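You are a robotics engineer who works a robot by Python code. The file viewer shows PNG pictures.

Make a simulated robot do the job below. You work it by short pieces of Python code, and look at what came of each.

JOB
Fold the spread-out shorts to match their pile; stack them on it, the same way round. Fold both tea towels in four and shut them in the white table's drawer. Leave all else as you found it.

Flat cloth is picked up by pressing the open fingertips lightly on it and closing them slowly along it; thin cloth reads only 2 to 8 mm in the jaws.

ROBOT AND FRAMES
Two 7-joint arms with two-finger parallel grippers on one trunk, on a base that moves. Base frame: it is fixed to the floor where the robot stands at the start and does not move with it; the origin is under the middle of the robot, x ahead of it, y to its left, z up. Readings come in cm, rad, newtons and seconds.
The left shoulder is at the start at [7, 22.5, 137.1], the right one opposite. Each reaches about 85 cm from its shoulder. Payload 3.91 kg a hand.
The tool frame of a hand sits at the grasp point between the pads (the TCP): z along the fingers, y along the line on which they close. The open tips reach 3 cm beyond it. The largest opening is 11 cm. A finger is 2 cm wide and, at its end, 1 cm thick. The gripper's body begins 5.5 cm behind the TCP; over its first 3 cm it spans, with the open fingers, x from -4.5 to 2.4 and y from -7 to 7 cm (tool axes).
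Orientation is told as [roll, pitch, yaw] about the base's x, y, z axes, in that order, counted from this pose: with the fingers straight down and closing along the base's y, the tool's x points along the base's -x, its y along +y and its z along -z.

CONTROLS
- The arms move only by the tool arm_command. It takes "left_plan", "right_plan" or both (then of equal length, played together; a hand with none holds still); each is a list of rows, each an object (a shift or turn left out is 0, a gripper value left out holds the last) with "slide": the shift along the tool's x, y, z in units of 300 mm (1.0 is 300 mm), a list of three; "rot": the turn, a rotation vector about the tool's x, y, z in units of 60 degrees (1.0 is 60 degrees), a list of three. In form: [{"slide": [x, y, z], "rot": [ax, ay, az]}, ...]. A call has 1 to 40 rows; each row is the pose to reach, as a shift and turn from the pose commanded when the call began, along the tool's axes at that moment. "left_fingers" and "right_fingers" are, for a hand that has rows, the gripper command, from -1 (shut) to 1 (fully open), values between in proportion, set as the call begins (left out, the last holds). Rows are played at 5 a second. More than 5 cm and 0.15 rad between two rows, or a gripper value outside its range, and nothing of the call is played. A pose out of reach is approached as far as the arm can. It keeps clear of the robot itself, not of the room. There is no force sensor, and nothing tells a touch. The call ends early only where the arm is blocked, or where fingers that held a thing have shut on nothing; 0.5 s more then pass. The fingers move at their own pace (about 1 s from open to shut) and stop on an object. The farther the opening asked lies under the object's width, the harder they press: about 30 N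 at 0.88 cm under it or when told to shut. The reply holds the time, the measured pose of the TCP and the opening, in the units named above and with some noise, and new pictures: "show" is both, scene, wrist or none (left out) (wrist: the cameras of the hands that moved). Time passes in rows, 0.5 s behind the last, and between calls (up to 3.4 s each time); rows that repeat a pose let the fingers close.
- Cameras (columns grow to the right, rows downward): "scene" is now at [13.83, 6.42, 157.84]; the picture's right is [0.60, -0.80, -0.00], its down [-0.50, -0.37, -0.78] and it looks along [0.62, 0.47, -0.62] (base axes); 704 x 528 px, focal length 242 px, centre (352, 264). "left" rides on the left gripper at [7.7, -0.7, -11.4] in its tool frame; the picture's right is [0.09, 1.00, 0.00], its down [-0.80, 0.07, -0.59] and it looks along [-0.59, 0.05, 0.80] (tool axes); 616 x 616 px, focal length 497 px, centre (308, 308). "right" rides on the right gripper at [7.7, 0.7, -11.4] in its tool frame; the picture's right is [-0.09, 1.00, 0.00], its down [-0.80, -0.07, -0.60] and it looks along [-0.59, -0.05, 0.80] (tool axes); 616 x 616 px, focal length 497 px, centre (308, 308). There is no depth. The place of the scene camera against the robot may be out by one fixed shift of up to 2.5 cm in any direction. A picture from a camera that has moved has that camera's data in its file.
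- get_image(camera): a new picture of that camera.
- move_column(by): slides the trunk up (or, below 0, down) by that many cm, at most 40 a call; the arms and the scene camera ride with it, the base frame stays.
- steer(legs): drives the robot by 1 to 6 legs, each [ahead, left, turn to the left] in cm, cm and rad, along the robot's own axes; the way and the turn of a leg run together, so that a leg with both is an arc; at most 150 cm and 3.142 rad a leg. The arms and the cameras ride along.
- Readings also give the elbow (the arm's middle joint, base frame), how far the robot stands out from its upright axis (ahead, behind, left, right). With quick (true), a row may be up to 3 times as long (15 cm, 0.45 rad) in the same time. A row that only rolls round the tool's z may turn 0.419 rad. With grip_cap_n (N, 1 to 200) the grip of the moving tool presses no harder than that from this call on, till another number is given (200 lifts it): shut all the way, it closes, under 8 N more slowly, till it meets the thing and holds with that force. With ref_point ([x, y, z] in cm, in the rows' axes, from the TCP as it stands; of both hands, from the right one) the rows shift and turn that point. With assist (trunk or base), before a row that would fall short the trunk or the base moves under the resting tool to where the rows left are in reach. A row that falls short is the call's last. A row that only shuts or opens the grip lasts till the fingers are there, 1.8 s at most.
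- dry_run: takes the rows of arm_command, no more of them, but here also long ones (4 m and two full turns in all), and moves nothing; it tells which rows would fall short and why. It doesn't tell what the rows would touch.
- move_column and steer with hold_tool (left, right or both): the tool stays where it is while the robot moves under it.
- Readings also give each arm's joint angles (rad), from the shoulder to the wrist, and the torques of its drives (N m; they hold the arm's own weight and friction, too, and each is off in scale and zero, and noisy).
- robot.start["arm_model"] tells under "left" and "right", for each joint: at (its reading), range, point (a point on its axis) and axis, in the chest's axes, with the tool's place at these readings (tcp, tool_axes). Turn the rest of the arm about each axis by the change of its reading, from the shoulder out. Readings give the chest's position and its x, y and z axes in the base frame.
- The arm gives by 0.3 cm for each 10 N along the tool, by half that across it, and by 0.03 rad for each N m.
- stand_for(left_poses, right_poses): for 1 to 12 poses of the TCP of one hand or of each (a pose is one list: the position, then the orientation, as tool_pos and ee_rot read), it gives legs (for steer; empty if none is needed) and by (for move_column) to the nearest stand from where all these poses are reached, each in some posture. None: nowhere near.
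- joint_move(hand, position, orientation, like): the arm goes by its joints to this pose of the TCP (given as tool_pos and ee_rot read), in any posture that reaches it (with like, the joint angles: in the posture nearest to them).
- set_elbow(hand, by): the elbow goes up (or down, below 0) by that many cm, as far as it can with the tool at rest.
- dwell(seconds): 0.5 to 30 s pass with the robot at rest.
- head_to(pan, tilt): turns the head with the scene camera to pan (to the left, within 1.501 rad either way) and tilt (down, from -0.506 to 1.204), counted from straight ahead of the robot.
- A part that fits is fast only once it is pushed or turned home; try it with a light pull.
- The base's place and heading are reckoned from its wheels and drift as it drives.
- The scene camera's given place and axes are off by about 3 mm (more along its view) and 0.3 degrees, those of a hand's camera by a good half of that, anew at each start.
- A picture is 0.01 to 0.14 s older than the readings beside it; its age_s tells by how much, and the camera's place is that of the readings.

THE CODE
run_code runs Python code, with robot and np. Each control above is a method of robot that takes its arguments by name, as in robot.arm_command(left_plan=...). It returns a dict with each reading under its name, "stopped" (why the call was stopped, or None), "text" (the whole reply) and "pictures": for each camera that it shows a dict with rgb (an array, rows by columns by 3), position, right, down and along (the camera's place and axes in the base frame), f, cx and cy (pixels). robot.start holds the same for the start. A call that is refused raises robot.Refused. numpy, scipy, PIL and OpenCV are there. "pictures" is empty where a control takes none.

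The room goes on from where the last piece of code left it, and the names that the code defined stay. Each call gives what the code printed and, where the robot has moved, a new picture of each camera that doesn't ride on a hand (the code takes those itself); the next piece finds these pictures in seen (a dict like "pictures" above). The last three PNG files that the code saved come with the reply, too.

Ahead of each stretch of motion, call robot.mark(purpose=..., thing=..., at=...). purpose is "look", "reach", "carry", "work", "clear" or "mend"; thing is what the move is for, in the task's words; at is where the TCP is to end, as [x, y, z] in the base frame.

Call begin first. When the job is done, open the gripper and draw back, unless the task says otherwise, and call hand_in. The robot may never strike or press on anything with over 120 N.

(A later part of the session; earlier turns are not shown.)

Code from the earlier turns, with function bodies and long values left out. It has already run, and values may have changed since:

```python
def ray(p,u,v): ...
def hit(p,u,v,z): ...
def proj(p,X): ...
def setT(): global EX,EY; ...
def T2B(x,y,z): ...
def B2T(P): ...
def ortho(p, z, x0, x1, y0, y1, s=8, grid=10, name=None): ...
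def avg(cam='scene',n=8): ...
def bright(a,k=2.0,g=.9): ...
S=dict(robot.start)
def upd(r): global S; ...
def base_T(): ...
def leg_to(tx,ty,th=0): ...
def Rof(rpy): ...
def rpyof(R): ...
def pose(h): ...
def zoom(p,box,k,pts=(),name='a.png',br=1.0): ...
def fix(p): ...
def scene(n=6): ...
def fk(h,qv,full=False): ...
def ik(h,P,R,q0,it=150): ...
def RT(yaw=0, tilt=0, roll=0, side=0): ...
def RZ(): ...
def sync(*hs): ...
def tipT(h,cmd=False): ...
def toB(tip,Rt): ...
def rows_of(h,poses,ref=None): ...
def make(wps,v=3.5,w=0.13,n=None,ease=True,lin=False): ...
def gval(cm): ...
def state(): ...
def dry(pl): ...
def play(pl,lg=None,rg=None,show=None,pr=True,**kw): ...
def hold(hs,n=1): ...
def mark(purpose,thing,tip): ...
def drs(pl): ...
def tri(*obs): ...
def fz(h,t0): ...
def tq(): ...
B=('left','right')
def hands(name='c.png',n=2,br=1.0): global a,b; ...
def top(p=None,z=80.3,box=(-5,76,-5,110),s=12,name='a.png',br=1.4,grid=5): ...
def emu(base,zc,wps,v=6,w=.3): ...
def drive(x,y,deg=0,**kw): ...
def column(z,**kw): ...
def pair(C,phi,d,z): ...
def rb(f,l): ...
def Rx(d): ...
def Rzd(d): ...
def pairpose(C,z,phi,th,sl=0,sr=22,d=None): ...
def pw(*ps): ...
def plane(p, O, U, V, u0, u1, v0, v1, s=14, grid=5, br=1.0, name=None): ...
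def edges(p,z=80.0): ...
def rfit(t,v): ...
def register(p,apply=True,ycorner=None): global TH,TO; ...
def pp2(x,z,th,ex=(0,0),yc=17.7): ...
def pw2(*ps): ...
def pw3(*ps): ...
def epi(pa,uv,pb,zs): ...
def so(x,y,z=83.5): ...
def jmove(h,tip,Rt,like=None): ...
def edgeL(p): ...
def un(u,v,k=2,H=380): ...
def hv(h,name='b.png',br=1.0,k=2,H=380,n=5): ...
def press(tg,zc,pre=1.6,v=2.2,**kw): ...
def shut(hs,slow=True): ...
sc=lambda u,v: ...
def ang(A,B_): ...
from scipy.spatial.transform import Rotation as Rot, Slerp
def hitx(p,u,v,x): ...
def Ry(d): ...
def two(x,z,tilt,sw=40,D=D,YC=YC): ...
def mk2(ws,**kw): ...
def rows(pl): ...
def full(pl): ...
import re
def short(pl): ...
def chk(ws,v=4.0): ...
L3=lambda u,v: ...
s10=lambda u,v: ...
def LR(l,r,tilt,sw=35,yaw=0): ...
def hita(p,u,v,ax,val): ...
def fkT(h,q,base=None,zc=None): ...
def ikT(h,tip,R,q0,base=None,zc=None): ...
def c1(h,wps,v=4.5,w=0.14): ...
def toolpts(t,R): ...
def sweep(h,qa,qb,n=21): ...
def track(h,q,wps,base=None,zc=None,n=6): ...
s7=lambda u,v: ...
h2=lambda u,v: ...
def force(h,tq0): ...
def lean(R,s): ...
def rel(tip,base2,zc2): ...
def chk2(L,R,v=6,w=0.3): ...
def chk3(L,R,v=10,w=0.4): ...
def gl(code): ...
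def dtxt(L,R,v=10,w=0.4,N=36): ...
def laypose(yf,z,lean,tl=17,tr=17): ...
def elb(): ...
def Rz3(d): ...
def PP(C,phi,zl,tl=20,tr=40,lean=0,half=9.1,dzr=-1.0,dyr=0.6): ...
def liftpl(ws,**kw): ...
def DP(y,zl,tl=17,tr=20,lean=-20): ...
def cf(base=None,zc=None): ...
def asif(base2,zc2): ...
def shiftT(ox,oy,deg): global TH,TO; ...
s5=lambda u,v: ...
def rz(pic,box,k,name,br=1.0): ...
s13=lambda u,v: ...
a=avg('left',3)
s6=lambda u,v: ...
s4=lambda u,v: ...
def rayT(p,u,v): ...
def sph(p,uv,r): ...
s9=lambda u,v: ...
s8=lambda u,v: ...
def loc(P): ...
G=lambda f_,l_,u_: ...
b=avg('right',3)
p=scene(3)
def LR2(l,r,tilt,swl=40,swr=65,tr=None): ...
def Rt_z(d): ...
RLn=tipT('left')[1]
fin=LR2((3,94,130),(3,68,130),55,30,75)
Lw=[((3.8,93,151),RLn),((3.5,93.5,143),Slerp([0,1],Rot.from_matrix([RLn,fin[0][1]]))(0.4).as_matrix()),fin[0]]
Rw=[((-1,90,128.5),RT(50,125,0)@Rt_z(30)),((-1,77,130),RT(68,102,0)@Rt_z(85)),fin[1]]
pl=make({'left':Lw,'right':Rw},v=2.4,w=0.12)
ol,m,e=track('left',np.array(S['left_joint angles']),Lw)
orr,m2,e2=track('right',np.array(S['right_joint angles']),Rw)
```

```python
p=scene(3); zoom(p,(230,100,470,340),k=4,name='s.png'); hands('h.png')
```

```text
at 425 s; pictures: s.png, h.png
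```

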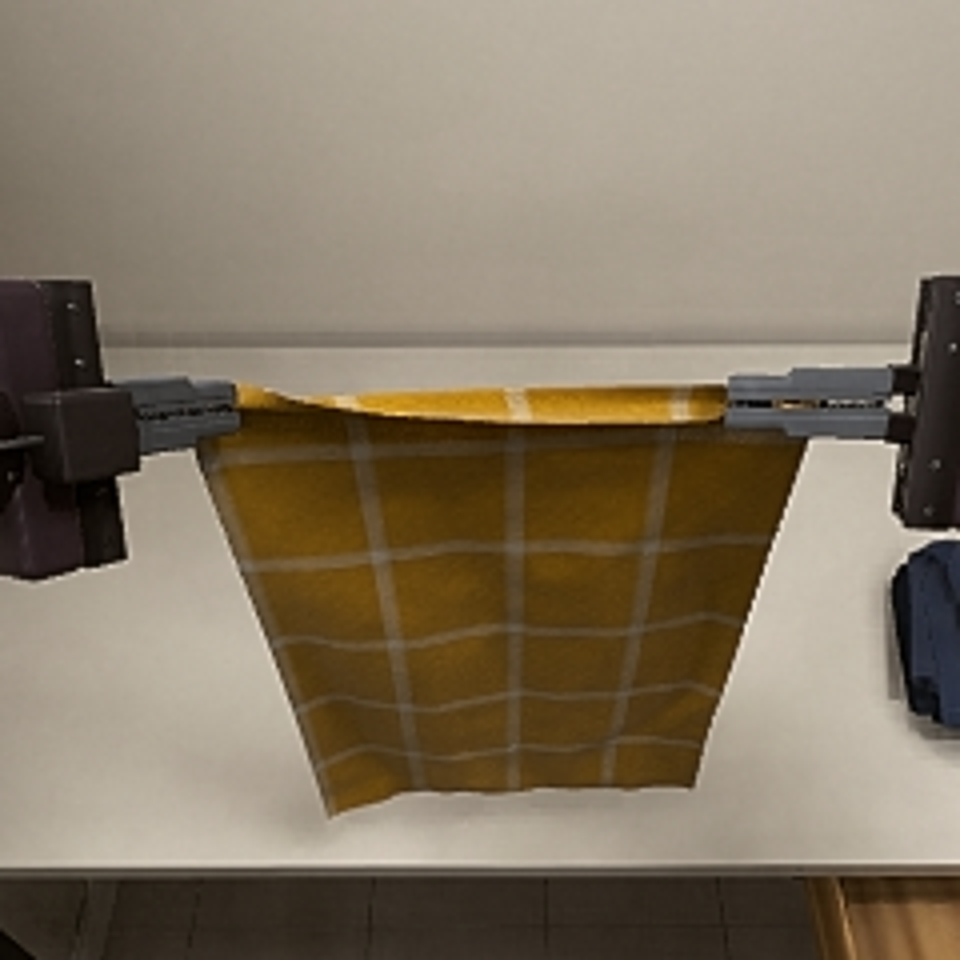

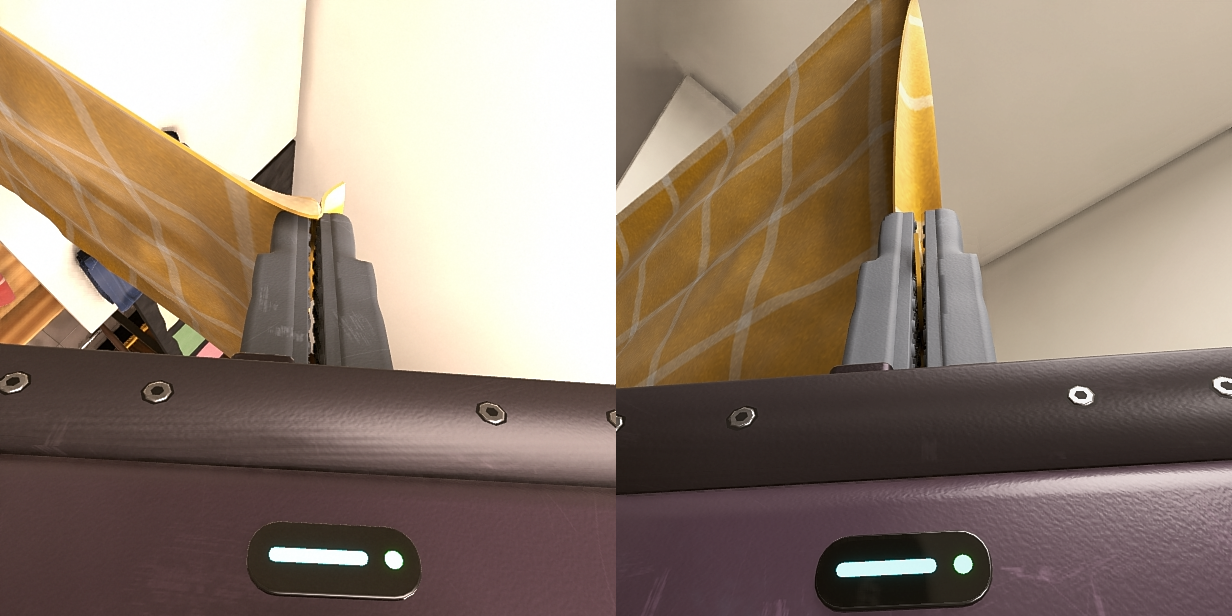

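```python
s4=lambda u,v:(230+u/4,100+v/4)
for uv in [(200,450),(808,438),(330,817),(420,790),(515,792),(610,786),(695,788),(515,747),(515,693),(515,630),(515,547),(515,440),(247,570),(772,538),(372,560),(655,548)]:
    print(uv,np.round(hita(p,*s4(*uv),0,3.0),1),end='; ')
print()
def T2(x,z,tilt,yc=81,swl=35,swr=70,tr=None,hw=12.15): return LR2((x,yc+hw,z),(x,yc-hw,z),tilt,swl,swr,tr)
for nm,ws in {'a':[T2(-3,129,55,81,25,75,65),T2(-5,113,50,82,25,75,62),T2(6,108,52,83,35,65,60)],
              'b':[T2(-3,129,50,81,15,75,70),T2(-5,113,45,82,20,75,65),T2(6,108,52,83,35,65,60)]}.items():
    print(nm,dtxt([w[0] for w in ws],[w[1] for w in ws],v=3,w=0.13))
    ol,m,e=track('left',np.array(S['left_joint angles']),[w[0] for w in ws]); orr,m2,e2=track('right',np.array(S['right_joint angles']),[w[1] for w in ws])
    print(np.round(ol[-1],2),np.round(fkT('left',ol[-1])[2][3]),np.round(orr[-1],2),np.round(fkT('right',orr[-1])[2][3]))
```

```text
(200, 450) [  3.   95.3 126.5]; (808, 438) [  3.   64.  127.2]; (330, 817) [ 3.  94.2 83.8]; (420, 790) [ 3.  86.  88.8]; (515, 792) [ 3.  78.1 88.4]; (610, 786) [ 3.  70.3 89.4]; (695, 788) [ 3.  63.1 89. ]; (515, 747) [ 3.  78.3 95.9]; (515, 693) [  3.   78.5 103.5]; (515, 630) [  3.   78.6 111. ]; (515, 547) [  3.   78.8 119. ]; (515, 440) [  3.   79.  127.1]; (247, 570) [  3.   94.8 117. ]; (772, 538) [  3.   64.  119.7]; (372, 560) [  3.   87.2 117.8]; (655, 548) [  3.   70.7 118.8]; 
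a l 3-6 joint 4 at its end (1 is at the sh
[-0.06  0.19  0.2   1.84 -1.08 -0.5  -0.79] [-41. 109. 115.] [ 0.23  0.57 -0.28  1.41 -1.01  0.34  2.32] [-33.  42. 120.]
b l 3-6 joint 4 at its end (1 is at the sh
[-0.08  0.36  0.07  1.86 -0.94 -0.4  -0.69] [-41. 114. 116.] [ 0.23  0.57 -0.27  1.41 -1.01  0.33  2.32] [-33.  42. 120.]
at 427 s; pictures: scene
```

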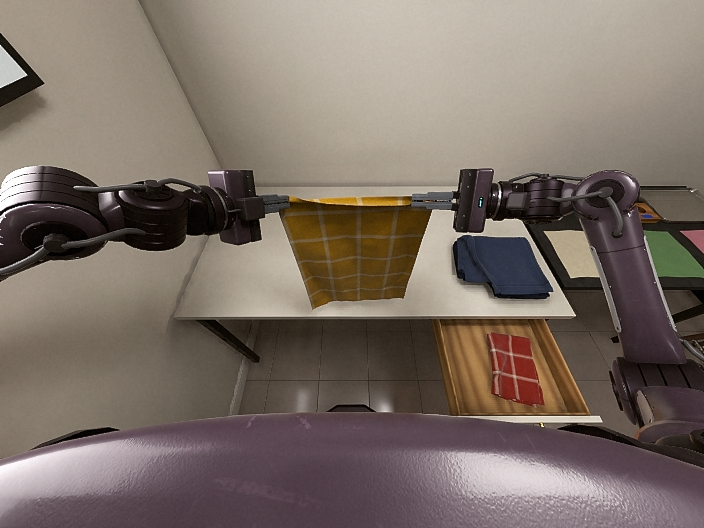

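```python
for nm,ws in {'a':[T2(-3.5,129,50,81,50,75,65),T2(-5,113,48,82.5,50,75,62),T2(6,108,52,84,42,65,60)],
              'b':[T2(-3.5,128,42,81,45,75,65),T2(-5,113,42,82.5,45,75,62),T2(6,108,52,84,40,65,60)]}.items():
    print(nm,dtxt([w[0] for w in ws],[w[1] for w in ws],v=3,w=0.13))
    ol,m,e=track('left',np.array(S['left_joint angles']),[w[0] for w in ws])
    print([np.round(fkT('left',q_)[2][3]).tolist() for q_ in ol],np.round(ol[-1],2))
```

```text
a OK
[[-41.0, 133.0, 145.0], [-38.0, 133.0, 141.0], [-31.0, 130.0, 136.0]] [ 0.89  1.21 -1.53  1.84 -0.02  0.1  -0.  ]
b OK
[[-39.0, 133.0, 144.0], [-38.0, 133.0, 142.0], [-31.0, 130.0, 136.0]] [ 0.88  1.21 -1.52  1.86 -0.03  0.05 -0.  ]
at 427 s; pictures: scene
```

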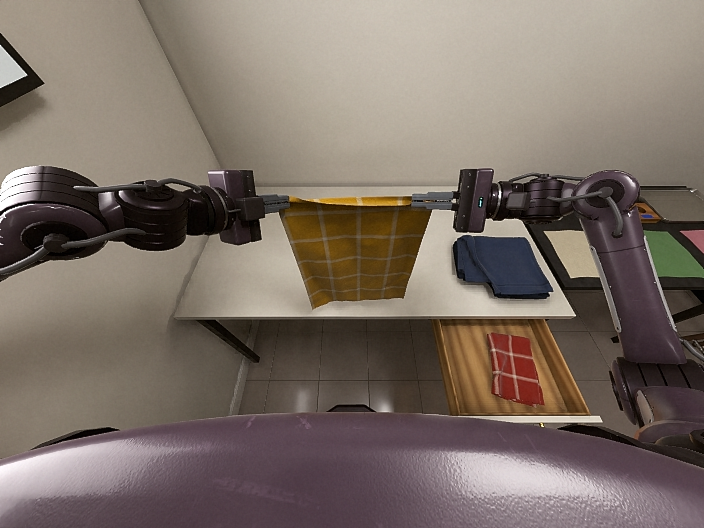

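```python
ws=[T2(-3.5,129,50,81,50,75,65),T2(-5,113,48,82.5,50,75,62),T2(6,108,52,84,42,65,60)]
pl=mk2(ws,v=2.7); t=drs(pl); print(t)
if t.startswith('every'):
    mark('work','yellow tea towel: lay it on the table',ws[-1][1][0])
    play(pl); print(S['stopped']); elb()
    p=scene(2); zoom(p,(220,160,460,400),k=4,name='s.png')
    for dz,dx,swr in ((16,8,55),(16,11,60),(18,9,50)):
        ws=[T2(22-dx,91+dz,52,84,38,swr,58),T2(37-dx,90+dz,55,84,38,swr,60),T2(20-dx,96+dz,58,84,38,swr,64),T2(-1.5-dx,82+dz,68,84,38,60,70)]
        print(dz,dx,swr,dtxt([w[0] for w in ws],[w[1] for w in ws],v=4,w=0.15))
```

```text
every row is in reach
left tip [  5.65  95.67 108.02] err [-0.35 -0.48  0.02] z [ 0.58 -0.67 -0.45] y [0.62 0.   0.79] gap 0.2 q [ 0.87  1.21 -1.51  1.86 -0.02  0.08 -0.01] tq [11.39  9.65  9.    1.07  1.49 -0.54 -0.04]
right tip [  5.96  71.88 108.14] err [-0.04  0.03  0.14] z [ 0.35  0.91 -0.21] y [0.5  0.   0.86] gap 0.18 q [ 0.23  0.56 -0.27  1.42 -1.03  0.33  2.32] tq [6.21 6.72 7.1  5.6  1.02 0.53 0.01]
base [-48.13  80.98  -0.  ] chest z 144.04 t 430.3
None
[('left', [-31.4, 130.9, 136.0], [0.87, 1.21, -1.52, 1.86, -0.02, 0.08, -0.01]), ('right', [-33.5, 43.2, 119.4], [0.23, 0.56, -0.26, 1.42, -1.03, 0.32, 2.32])]
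16 8 55 r 7-8 joint 7 at its end (1 is at the sh
16 11 60 OK
18 9 50 OK
at 431 s; pictures: scene, s.png
```

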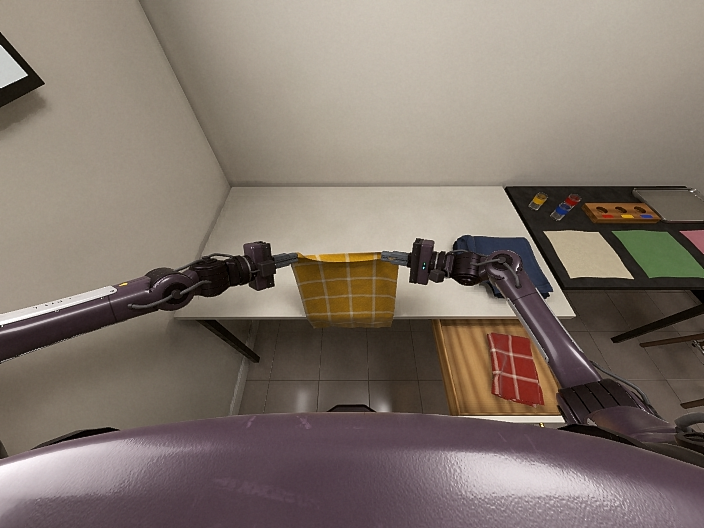

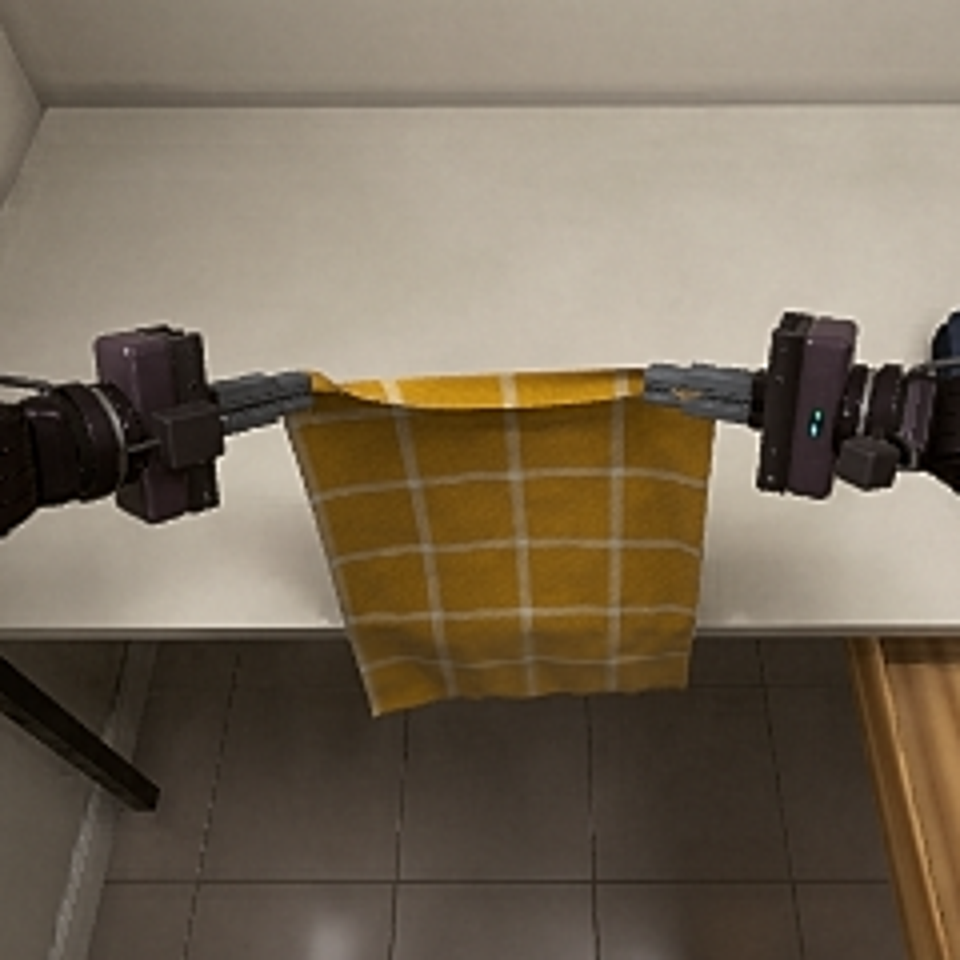

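```python
mark('work','yellow tea towel: lay it on the table',(30.5,72.2,90))
column(127); drive(-39.3,81,0); state()
ws=[LR2((24,95.9,90.5),(22.5,72.2,90.5),52,38,52,60),LR2((33,95.9,90),(30.5,72.3,90),55,38,50,62)]
pl=mk2(ws,v=2.2); t=drs(pl); print(t)
if t.startswith('every'):
    play(pl); elb()
    p=scene(4); register(p,apply=False)
    ortho(p,80,-15,55,45,115,s=12,grid=5,name='o.png'); hands('h.png')
```

```text
left tip [14.46 95.54 91.08] err [0. 0. 0.] z [ 0.58 -0.68 -0.45] y [0.62 0.   0.79] gap 0.2 q [ 0.89  1.21 -1.53  1.86 -0.02  0.08 -0.  ] tq [10.48  9.69  8.49  0.73  1.63 -0.6  -0.14]
right tip [14.6  71.71 91.11] err [0. 0. 0.] z [ 0.36  0.91 -0.21] y [0.5  0.   0.86] gap 0.2 q [ 0.23  0.56 -0.27  1.42 -1.03  0.33  2.32] tq [6.35 7.03 7.38 5.49 1.05 0.44 0.07]
base [-39.45  80.87  -0.  ] chest z 126.91 t 434.9
every row is in reach
left tip [32.89 95.65 89.94] err [-0.11 -0.25 -0.06] z [ 0.64 -0.62 -0.45] y [0.58 0.   0.82] gap 0.2 q [ 1.05  0.74 -1.48  1.15 -0.16  0.24  0.01] tq [17.47  6.05  9.31  0.11  1.77 -0.38 -0.07]
right tip [30.52 72.43 89.99] err [ 0.02  0.13 -0.01] z [ 0.56  0.77 -0.3 ] y [0.47 0.   0.88] gap 0.2 q [ 0.62  0.36 -0.4   0.95 -0.85  0.15  2.22] tq [10.65  4.    5.12  6.11  0.97  0.63  0.03]
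base [-39.45  80.87  -0.  ] chest z 126.9 t 437.6
[('left', [-11.7, 122.1, 115.4], [1.05, 0.74, -1.48, 1.15, -0.16, 0.24, 0.0]), ('right', [-14.6, 48.7, 104.9], [0.62, 0.36, -0.4, 0.95, -0.85, 0.15, 2.22])]
front x0 -0.20 rot -0.14 deg n 28; right edge y0 0.04 n 20
at 438 s; pictures: scene, o.png, h.png
```

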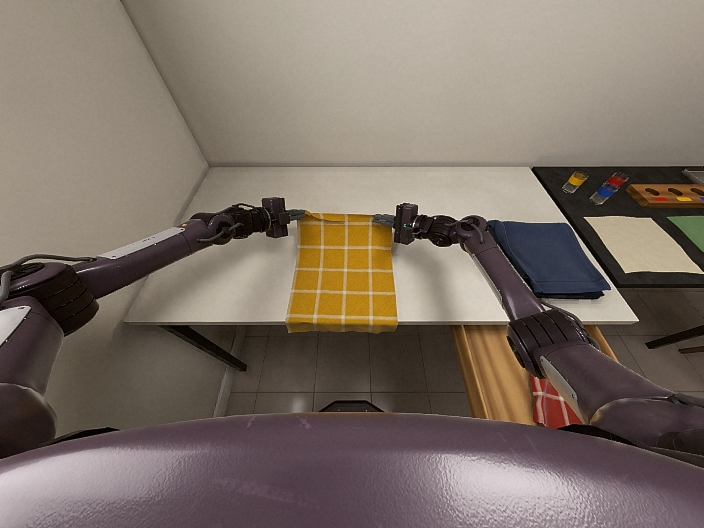

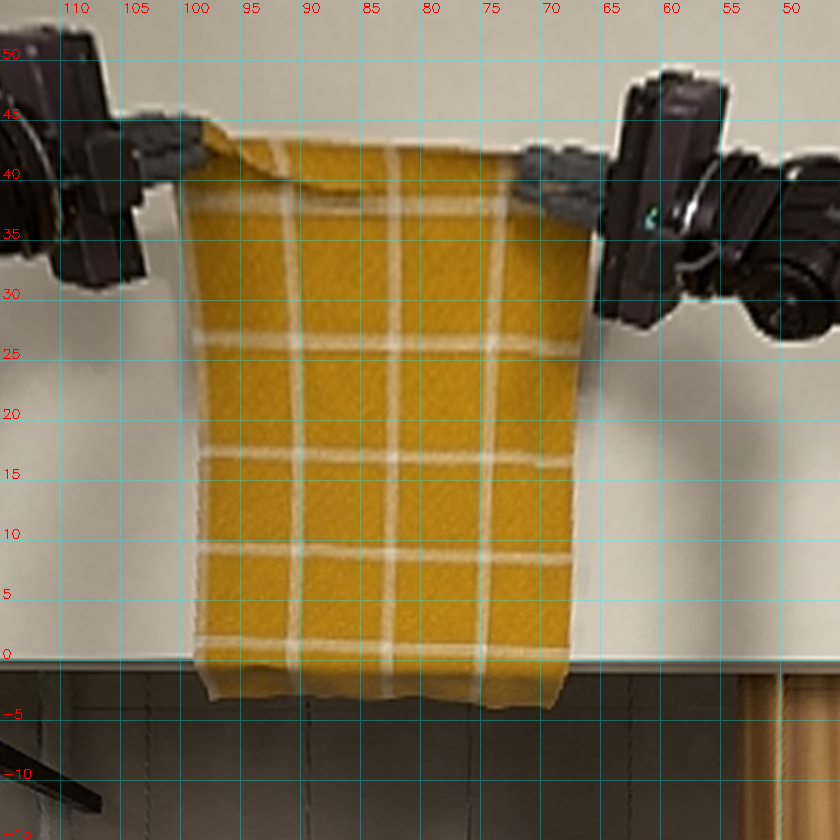

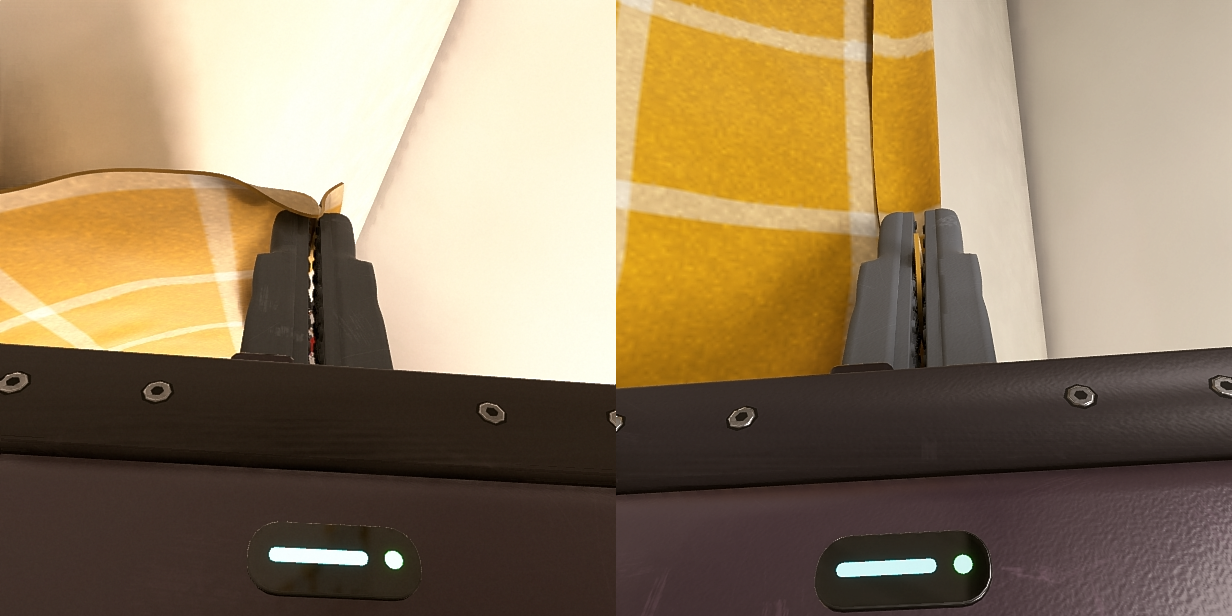

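```python
ws=[LR2((34.2,95.9,89.9),(32.8,72.4,89.9),55,38,48,62)]
pl=mk2(ws,v=1.0); t=drs(pl); print(t)
ws2=[LR2((26,95.9,93.5),(25.5,72.4,93.5),56,38,52,63),LR2((18.3,95.9,95.0),(18.3,72.4,95.0),58,38,55,64),LR2((0.8,95.9,83.2),(0.8,72.4,83.2),68,38,58,70)]
print(dtxt([w[0] for w in ws+ws2],[w[1] for w in ws+ws2],v=3,w=0.15))
for w_ in ws2[-1]:
    P=toolpts(np.array(w_[0]),w_[1]); print(np.round(P,1).tolist())
if t.startswith('every'):
    play(pl,pr=False)
    p=scene(3); ortho(p,80,-15,55,45,115,s=12,grid=5,name='o.png')
```

```text
every row is in reach
OK
[[0.8, 95.9, 83.2], [-5.4, 97.6, 93.2], [-10.6, 97.6, 80.3], [-1.4, 103.0, 91.6], [-6.7, 103.0, 78.7], [-3.7, 112.4, 85.0]]
[[0.8, 72.4, 83.2], [2.5, 62.8, 90.0], [-2.2, 62.8, 76.9], [-3.0, 66.5, 92.0], [-7.7, 66.5, 78.9], [-14.1, 65.8, 88.6]]
at 440 s; pictures: scene, o.png
```

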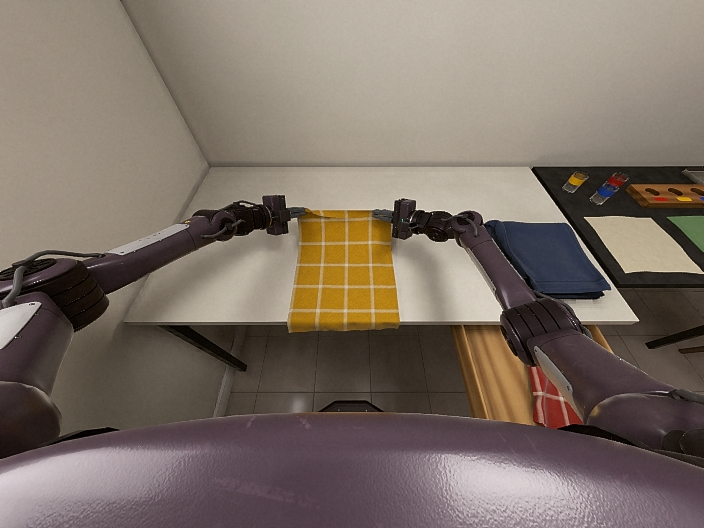

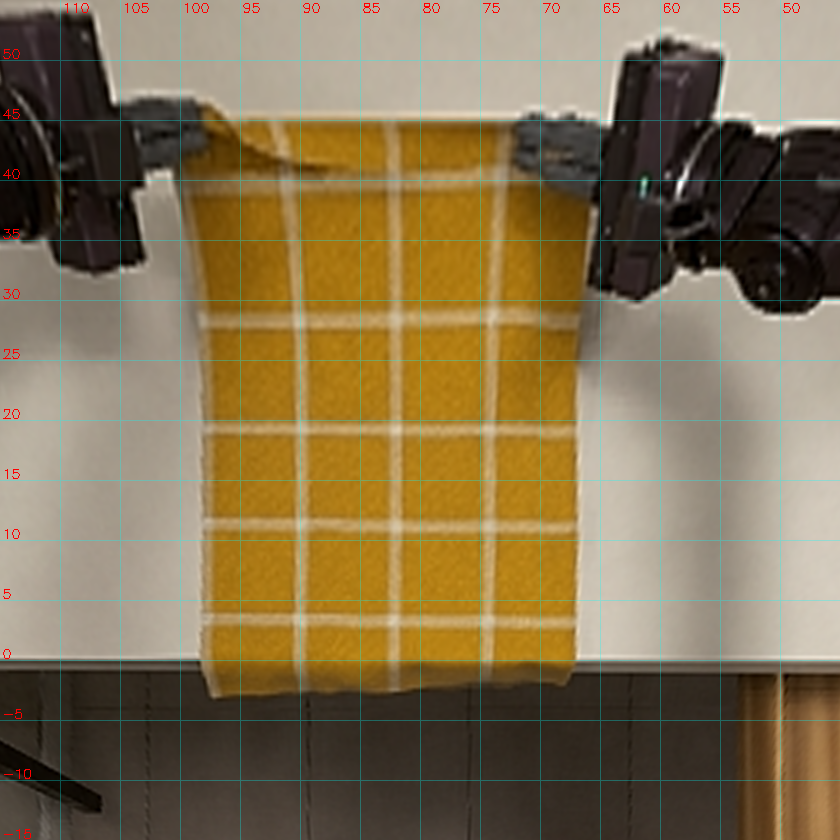

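```python
ws2=[LR2((26.5,95.6,93.5),(26,72.1,93.5),56,38,48,62),LR2((19,95.6,95.2),(19,72.1,95.2),58,38,48,62),LR2((1.0,95.6,83.2),(1.0,72.1,83.2),66,38,48,63)]
pl=mk2(ws2,v=2.2); t=drs(pl); print(len(pl['left']),t)
if t.startswith('every'):
    mark('work','yellow tea towel: first fold',(1.0,72.1,83.2))
    play(pl); elb()
    p=scene(4); ortho(p,80.4,-15,35,55,110,s=16,grid=5,name='o.png'); hands('h.png')
```

```text
21 every row is in reach
left tip [ 0.86 95.43 83.17] err [-0.14 -0.17 -0.03] z [ 0.72 -0.62 -0.32] y [0.41 0.01 0.91] gap 0.2 q [ 0.5   1.18 -1.77  1.91  0.69  0.08 -0.47] tq [ 5.65  9.08  4.69  3.34  1.88  0.14 -0.15]
right tip [ 1.04 72.23 83.17] err [ 0.04  0.13 -0.03] z [ 0.59  0.75 -0.3 ] y [ 0.46 -0.    0.89] gap 0.2 q [-0.46  0.54 -0.17  1.86 -0.56  0.15  2.13] tq [ 0.24  3.92  4.54  6.5   0.94  0.48 -0.01]
base [-39.45  80.87  -0.  ] chest z 126.85 t 445.4
[('left', [-26.3, 130.5, 115.1], [0.5, 1.18, -1.77, 1.91, 0.69, 0.08, -0.47]), ('right', [-42.3, 43.3, 102.8], [-0.46, 0.54, -0.17, 1.86, -0.56, 0.15, 2.13])]
at 445 s; pictures: scene, o.png, h.png
```

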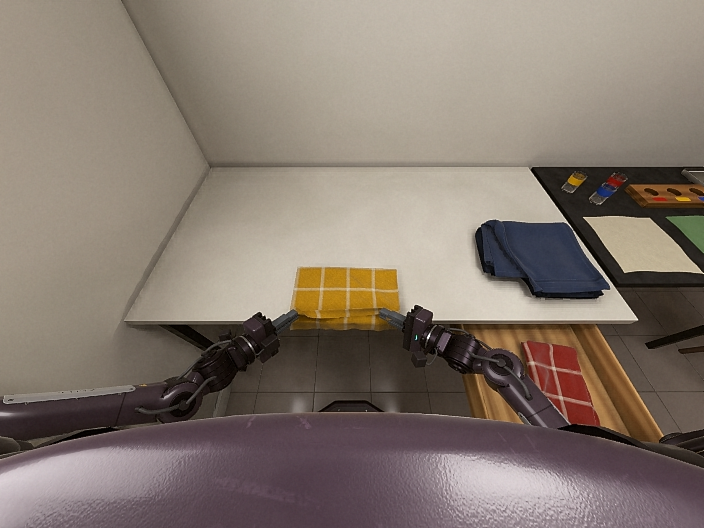

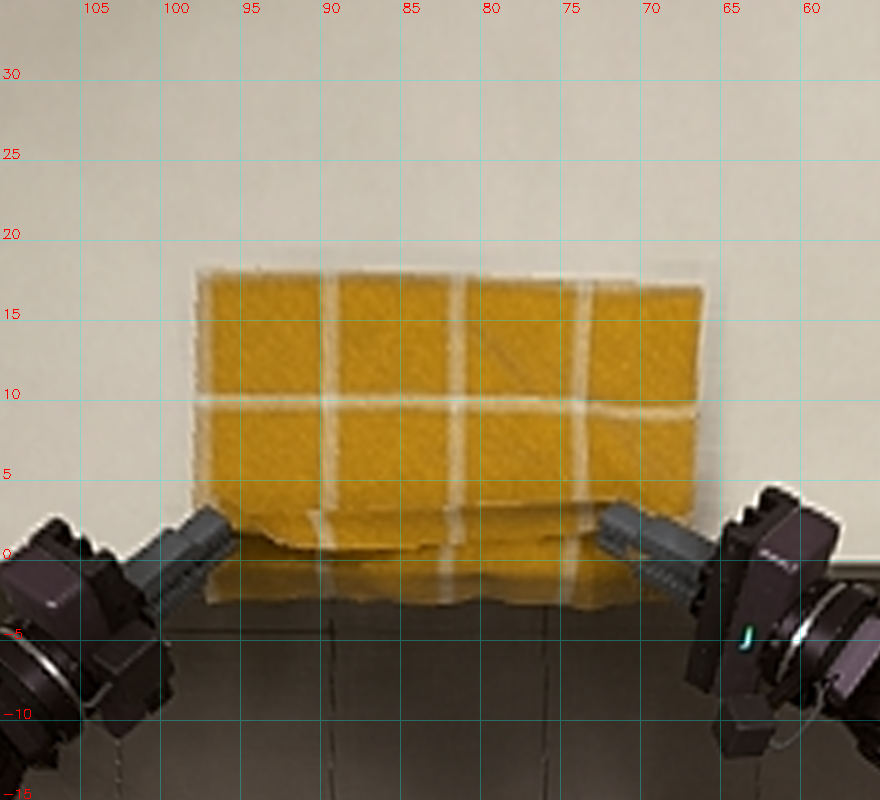

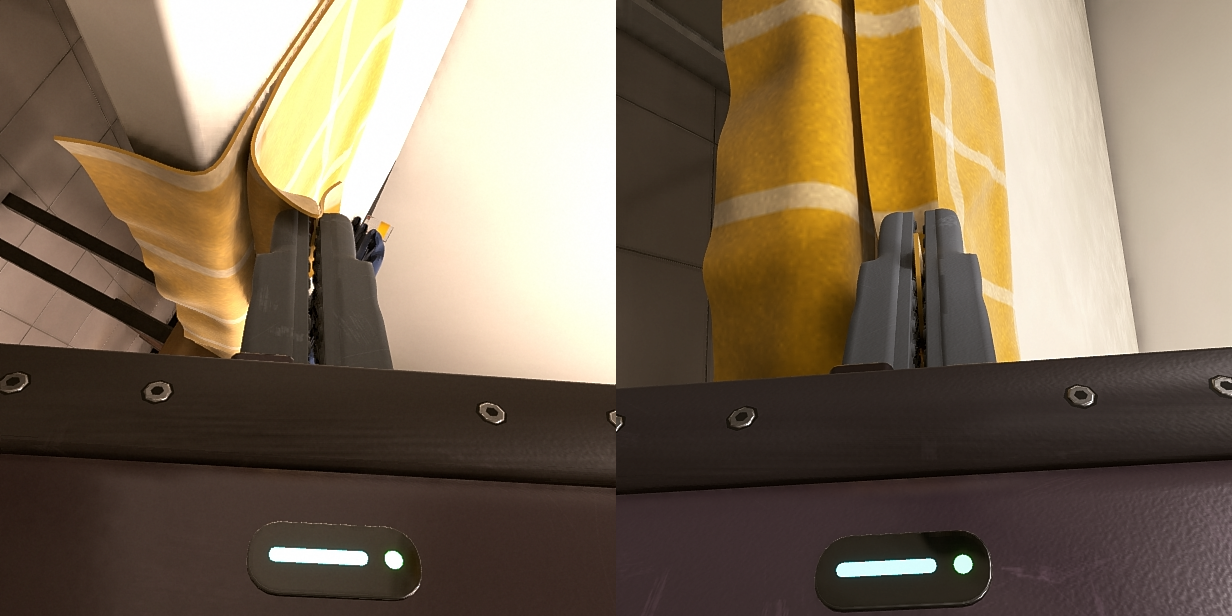

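```python
zoom(a,(30,60,380,300),3,name='l.png')
for nm,uv in [('corner',(55,138)),('hinge',(203,171)),('top low',(252,140)),('top mid',(262,178)),('jaw',(318,215)),('tab',(343,183))]:
    print(nm,np.round(hita(a,*uv,1,97.9),1))
print([np.round(hita(b,*uv,0,-1.0),1) for uv in ((98,215),(90,270),(110,30))])
```

```text
corner [-1.  97.9 76. ]
hinge [ 0.1 97.9 80. ]
top low [ 1.7 97.9 80.7]
top mid [ 0.7 97.9 81.6]
jaw [ 0.5 97.9 83.5]
tab [ 1.7 97.9 83.6]
[array([-1. , 74.4, 75.2]), array([-1. , 72.3, 74.8]), array([-1. , 82.4, 75.6])]
at 445 s; pictures: l.png
```

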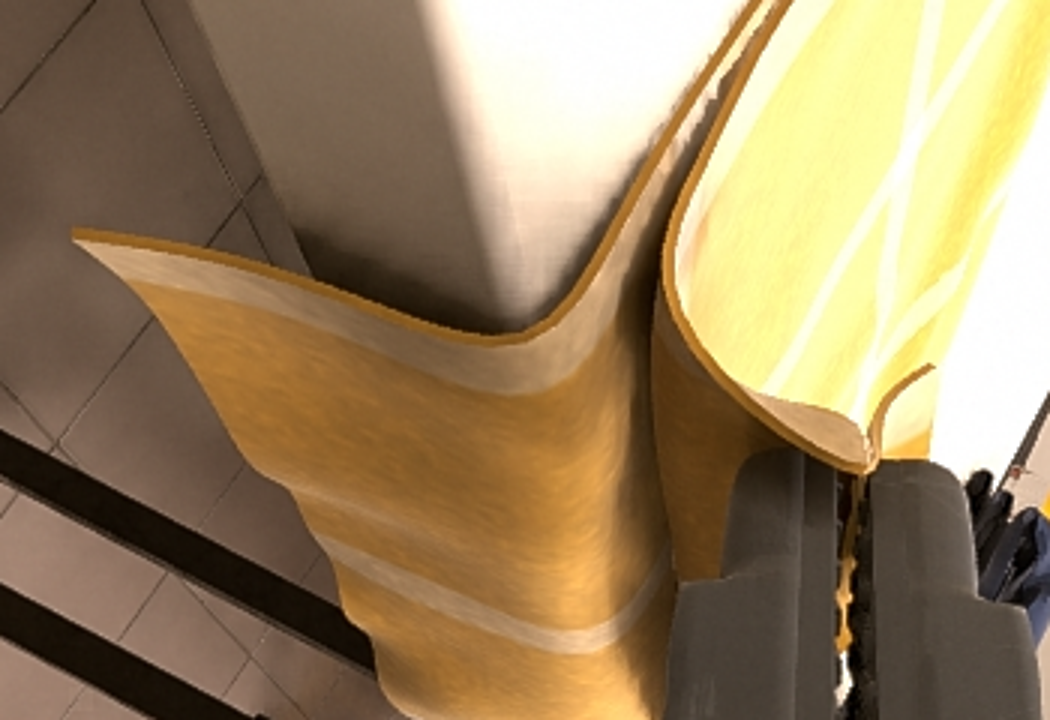

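```python
pl=mk2([LR2((-1.3,95.6,81.6),(-1.6,72.1,81.6),68,38,48,66)],v=1.2); t=drs(pl); print(t)
if t.startswith('every'):
    play(pl,pr=False)
    mark('clear','yellow tea towel',(-7,70,83))
    play(hold(B,1),lg=1.8,rg=1.8,pr=False)
    pl=mk2([LR2((-4.0,97.4,82.2),(-4.6,70.6,82.0),68,38,48,66),LR2((-5,98,86),(-7.5,71.5,82),64,34,44,72)],v=1.8); t=drs(pl); print(t)
    if t.startswith('every'): play(pl)
    p=scene(4)
    ortho(p,80.4,-15,35,55,110,s=16,grid=5,name='o.png'); hands('h.png')
```

```text
every row is in reach
every row is in reach
left tip [-4.91 98.17 85.99] err [ 0.09  0.17 -0.01] z [ 0.74 -0.56 -0.36] y [ 0.44 -0.    0.9 ] gap 1.8 q [ 0.39  1.36 -1.81  2.12  0.79  0.05 -0.57] tq [ 3.9   8.02  3.06  5.06  1.32  0.94 -0.07]
right tip [-7.46 71.64 82.01] err [0.04 0.14 0.01] z [ 0.68  0.69 -0.22] y [0.31 0.   0.95] gap 1.78 q [-0.78  0.5  -0.16  1.92 -0.38  0.35  1.82] tq [-2.74  3.    1.35  6.86  0.08  0.98  0.01]
base [-39.45  80.87  -0.  ] chest z 126.85 t 449.7
at 450 s; pictures: scene, o.png, h.png
```

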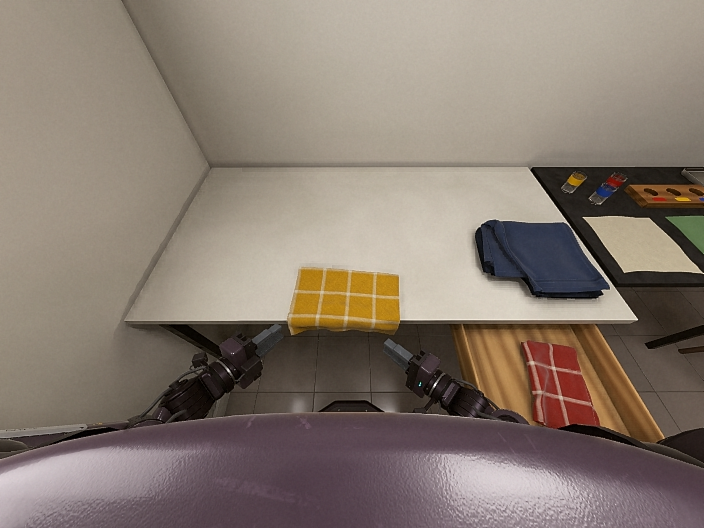

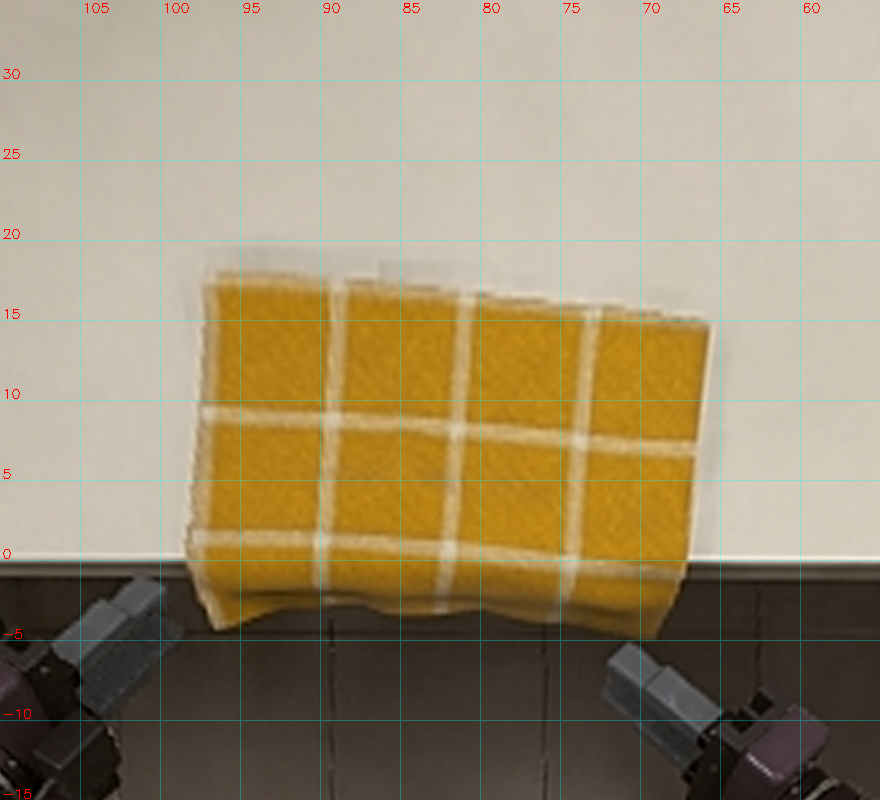

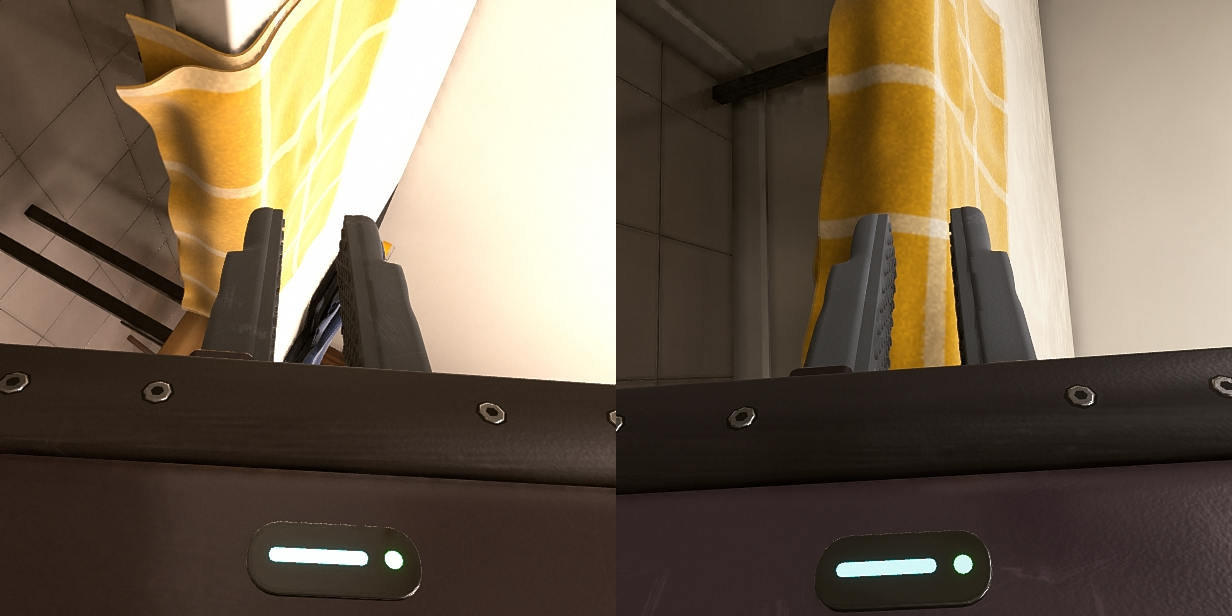

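```python
print('top ply end mid',tri((a,182,233),(b,204,222)))
print([np.round(hita(b,204,222,1,y),1) for y in (82.2,)], np.round(hita(b,213,82,1,90),1))
YF=81.15; YN=82.5; ys=YN+2.9; RP=RT(-4,20,0); RS=RT(27,90,-90); dS=RS[:,2]
RLc=tipT('left')[1]; sl_=Slerp([0,1],Rot.from_matrix([RLc,RP]))
La=[((3,92,90),sl_(0.45).as_matrix()),((14.3,YF,84.5),RP),((15.4,YF,80.3),RP)]
Ra=[((-7,77,78.5),RT(35,84,-90)),(np.array([2.3,ys,77.0])-7.5*dS,RS),((2.3,ys,77.0),RS)]
print(dtxt(La,Ra,v=3.5,w=0.15))
Lb=La+[((15.4,YF,80.3),RP),((15.4,YF,86),RP),((15.9,YF,91.5),RT(-2,22,0))]
Rb=Ra+[((-2.8,ys,82.8),RS),((-2.6,YN+2.5,85.5),Rx(-35)@RS),((-2.1,YN+1.2,90.6),Rx(-70)@RS)]
for C in ((16,78),(18,78),(18,76)):
    ws=[PP(((7+C[0])/2,(82+C[1])/2),22,97,20,48,-6),PP(C,68,99,15,40,-20)]
    print(C,dtxt(Lb+[w[0] for w in ws],Rb+[w[1] for w in ws],v=5,w=0.2))
```

```text
top ply end mid (array([ 0.96, 75.96, 72.72]), [array([-1.9,  0. ]), array([2.8, 0.5])])
[array([17.2, 82.2, 62.1])] [ 8.8 90.  68.7]
OK
(16, 78) r 28-32 the arm would meet the robot's bod
(18, 78) r 32-32 the arm would meet the robot's bod
(18, 76) r 32-32 the arm would meet the robot's bod
at 451 s; pictures: scene
```

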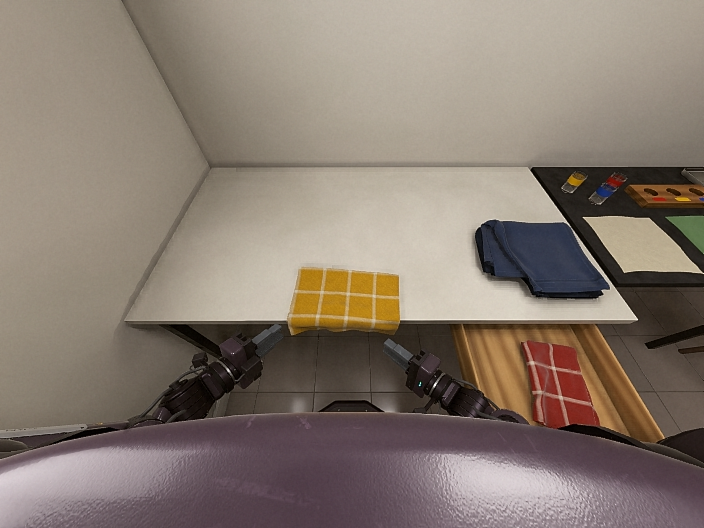

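```python
print(np.round(hita(b,213,82,1,82.3),1), np.round(hita(a,168,165,1,90),1),np.round(hita(a,182,233,1,82.3),1))
pl=make({'left':La[:2],'right':[Ra[0],(np.array([2.3,ys,76.7])-8*dS,RS)]},v=3.2,w=0.14); t=drs(pl); print(len(pl['left']),t)
if t.startswith('every'):
    mark('reach','yellow tea towel: both ends of its middle line',(2.6,ys,76.7))
    play(pl,lg=3.6,rg=9.4); elb()
    a=avg('left',3); b=avg('right',3)
    zoom(a,(0,0,616,400),2,name='l.png'); zoom(b,(0,0,616,400),2,name='r.png',br=1.3)
```

```text
[-1.6 82.3 75. ] [-1.  90.  76.1] [-1.2 82.3 75.6]
17 every row is in reach
left tip [14.5  81.37 84.45] err [ 0.2   0.22 -0.05] z [ 0.34 -0.02 -0.94] y [0.07 1.   0.  ] gap 3.6 q [ 0.31  0.02 -0.6   1.57 -0.11 -1.51  0.65] tq [12.55 -5.5   2.26  7.37  0.15  0.28 -0.13]
right tip [-4.77 81.87 76.64] err [ 0.05  0.1  -0.06] z [0.89 0.45 0.  ] y [-0.  0.  1.] gap 9.4 q [-0.57  0.07 -0.42  1.43 -0.1   0.68  1.33] tq [-2.49 -1.95 -1.72  6.69 -0.41  0.87  0.04]
base [-39.45  80.87  -0.  ] chest z 126.9 t 455.7
[('left', [-21.7, 102.9, 98.8], [0.31, 0.02, -0.6, 1.57, -0.11, -1.51, 0.65]), ('right', [-47.1, 57.3, 100.7], [-0.57, 0.07, -0.42, 1.43, -0.1, 0.68, 1.33])]
at 456 s; pictures: scene, l.png, r.png
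```

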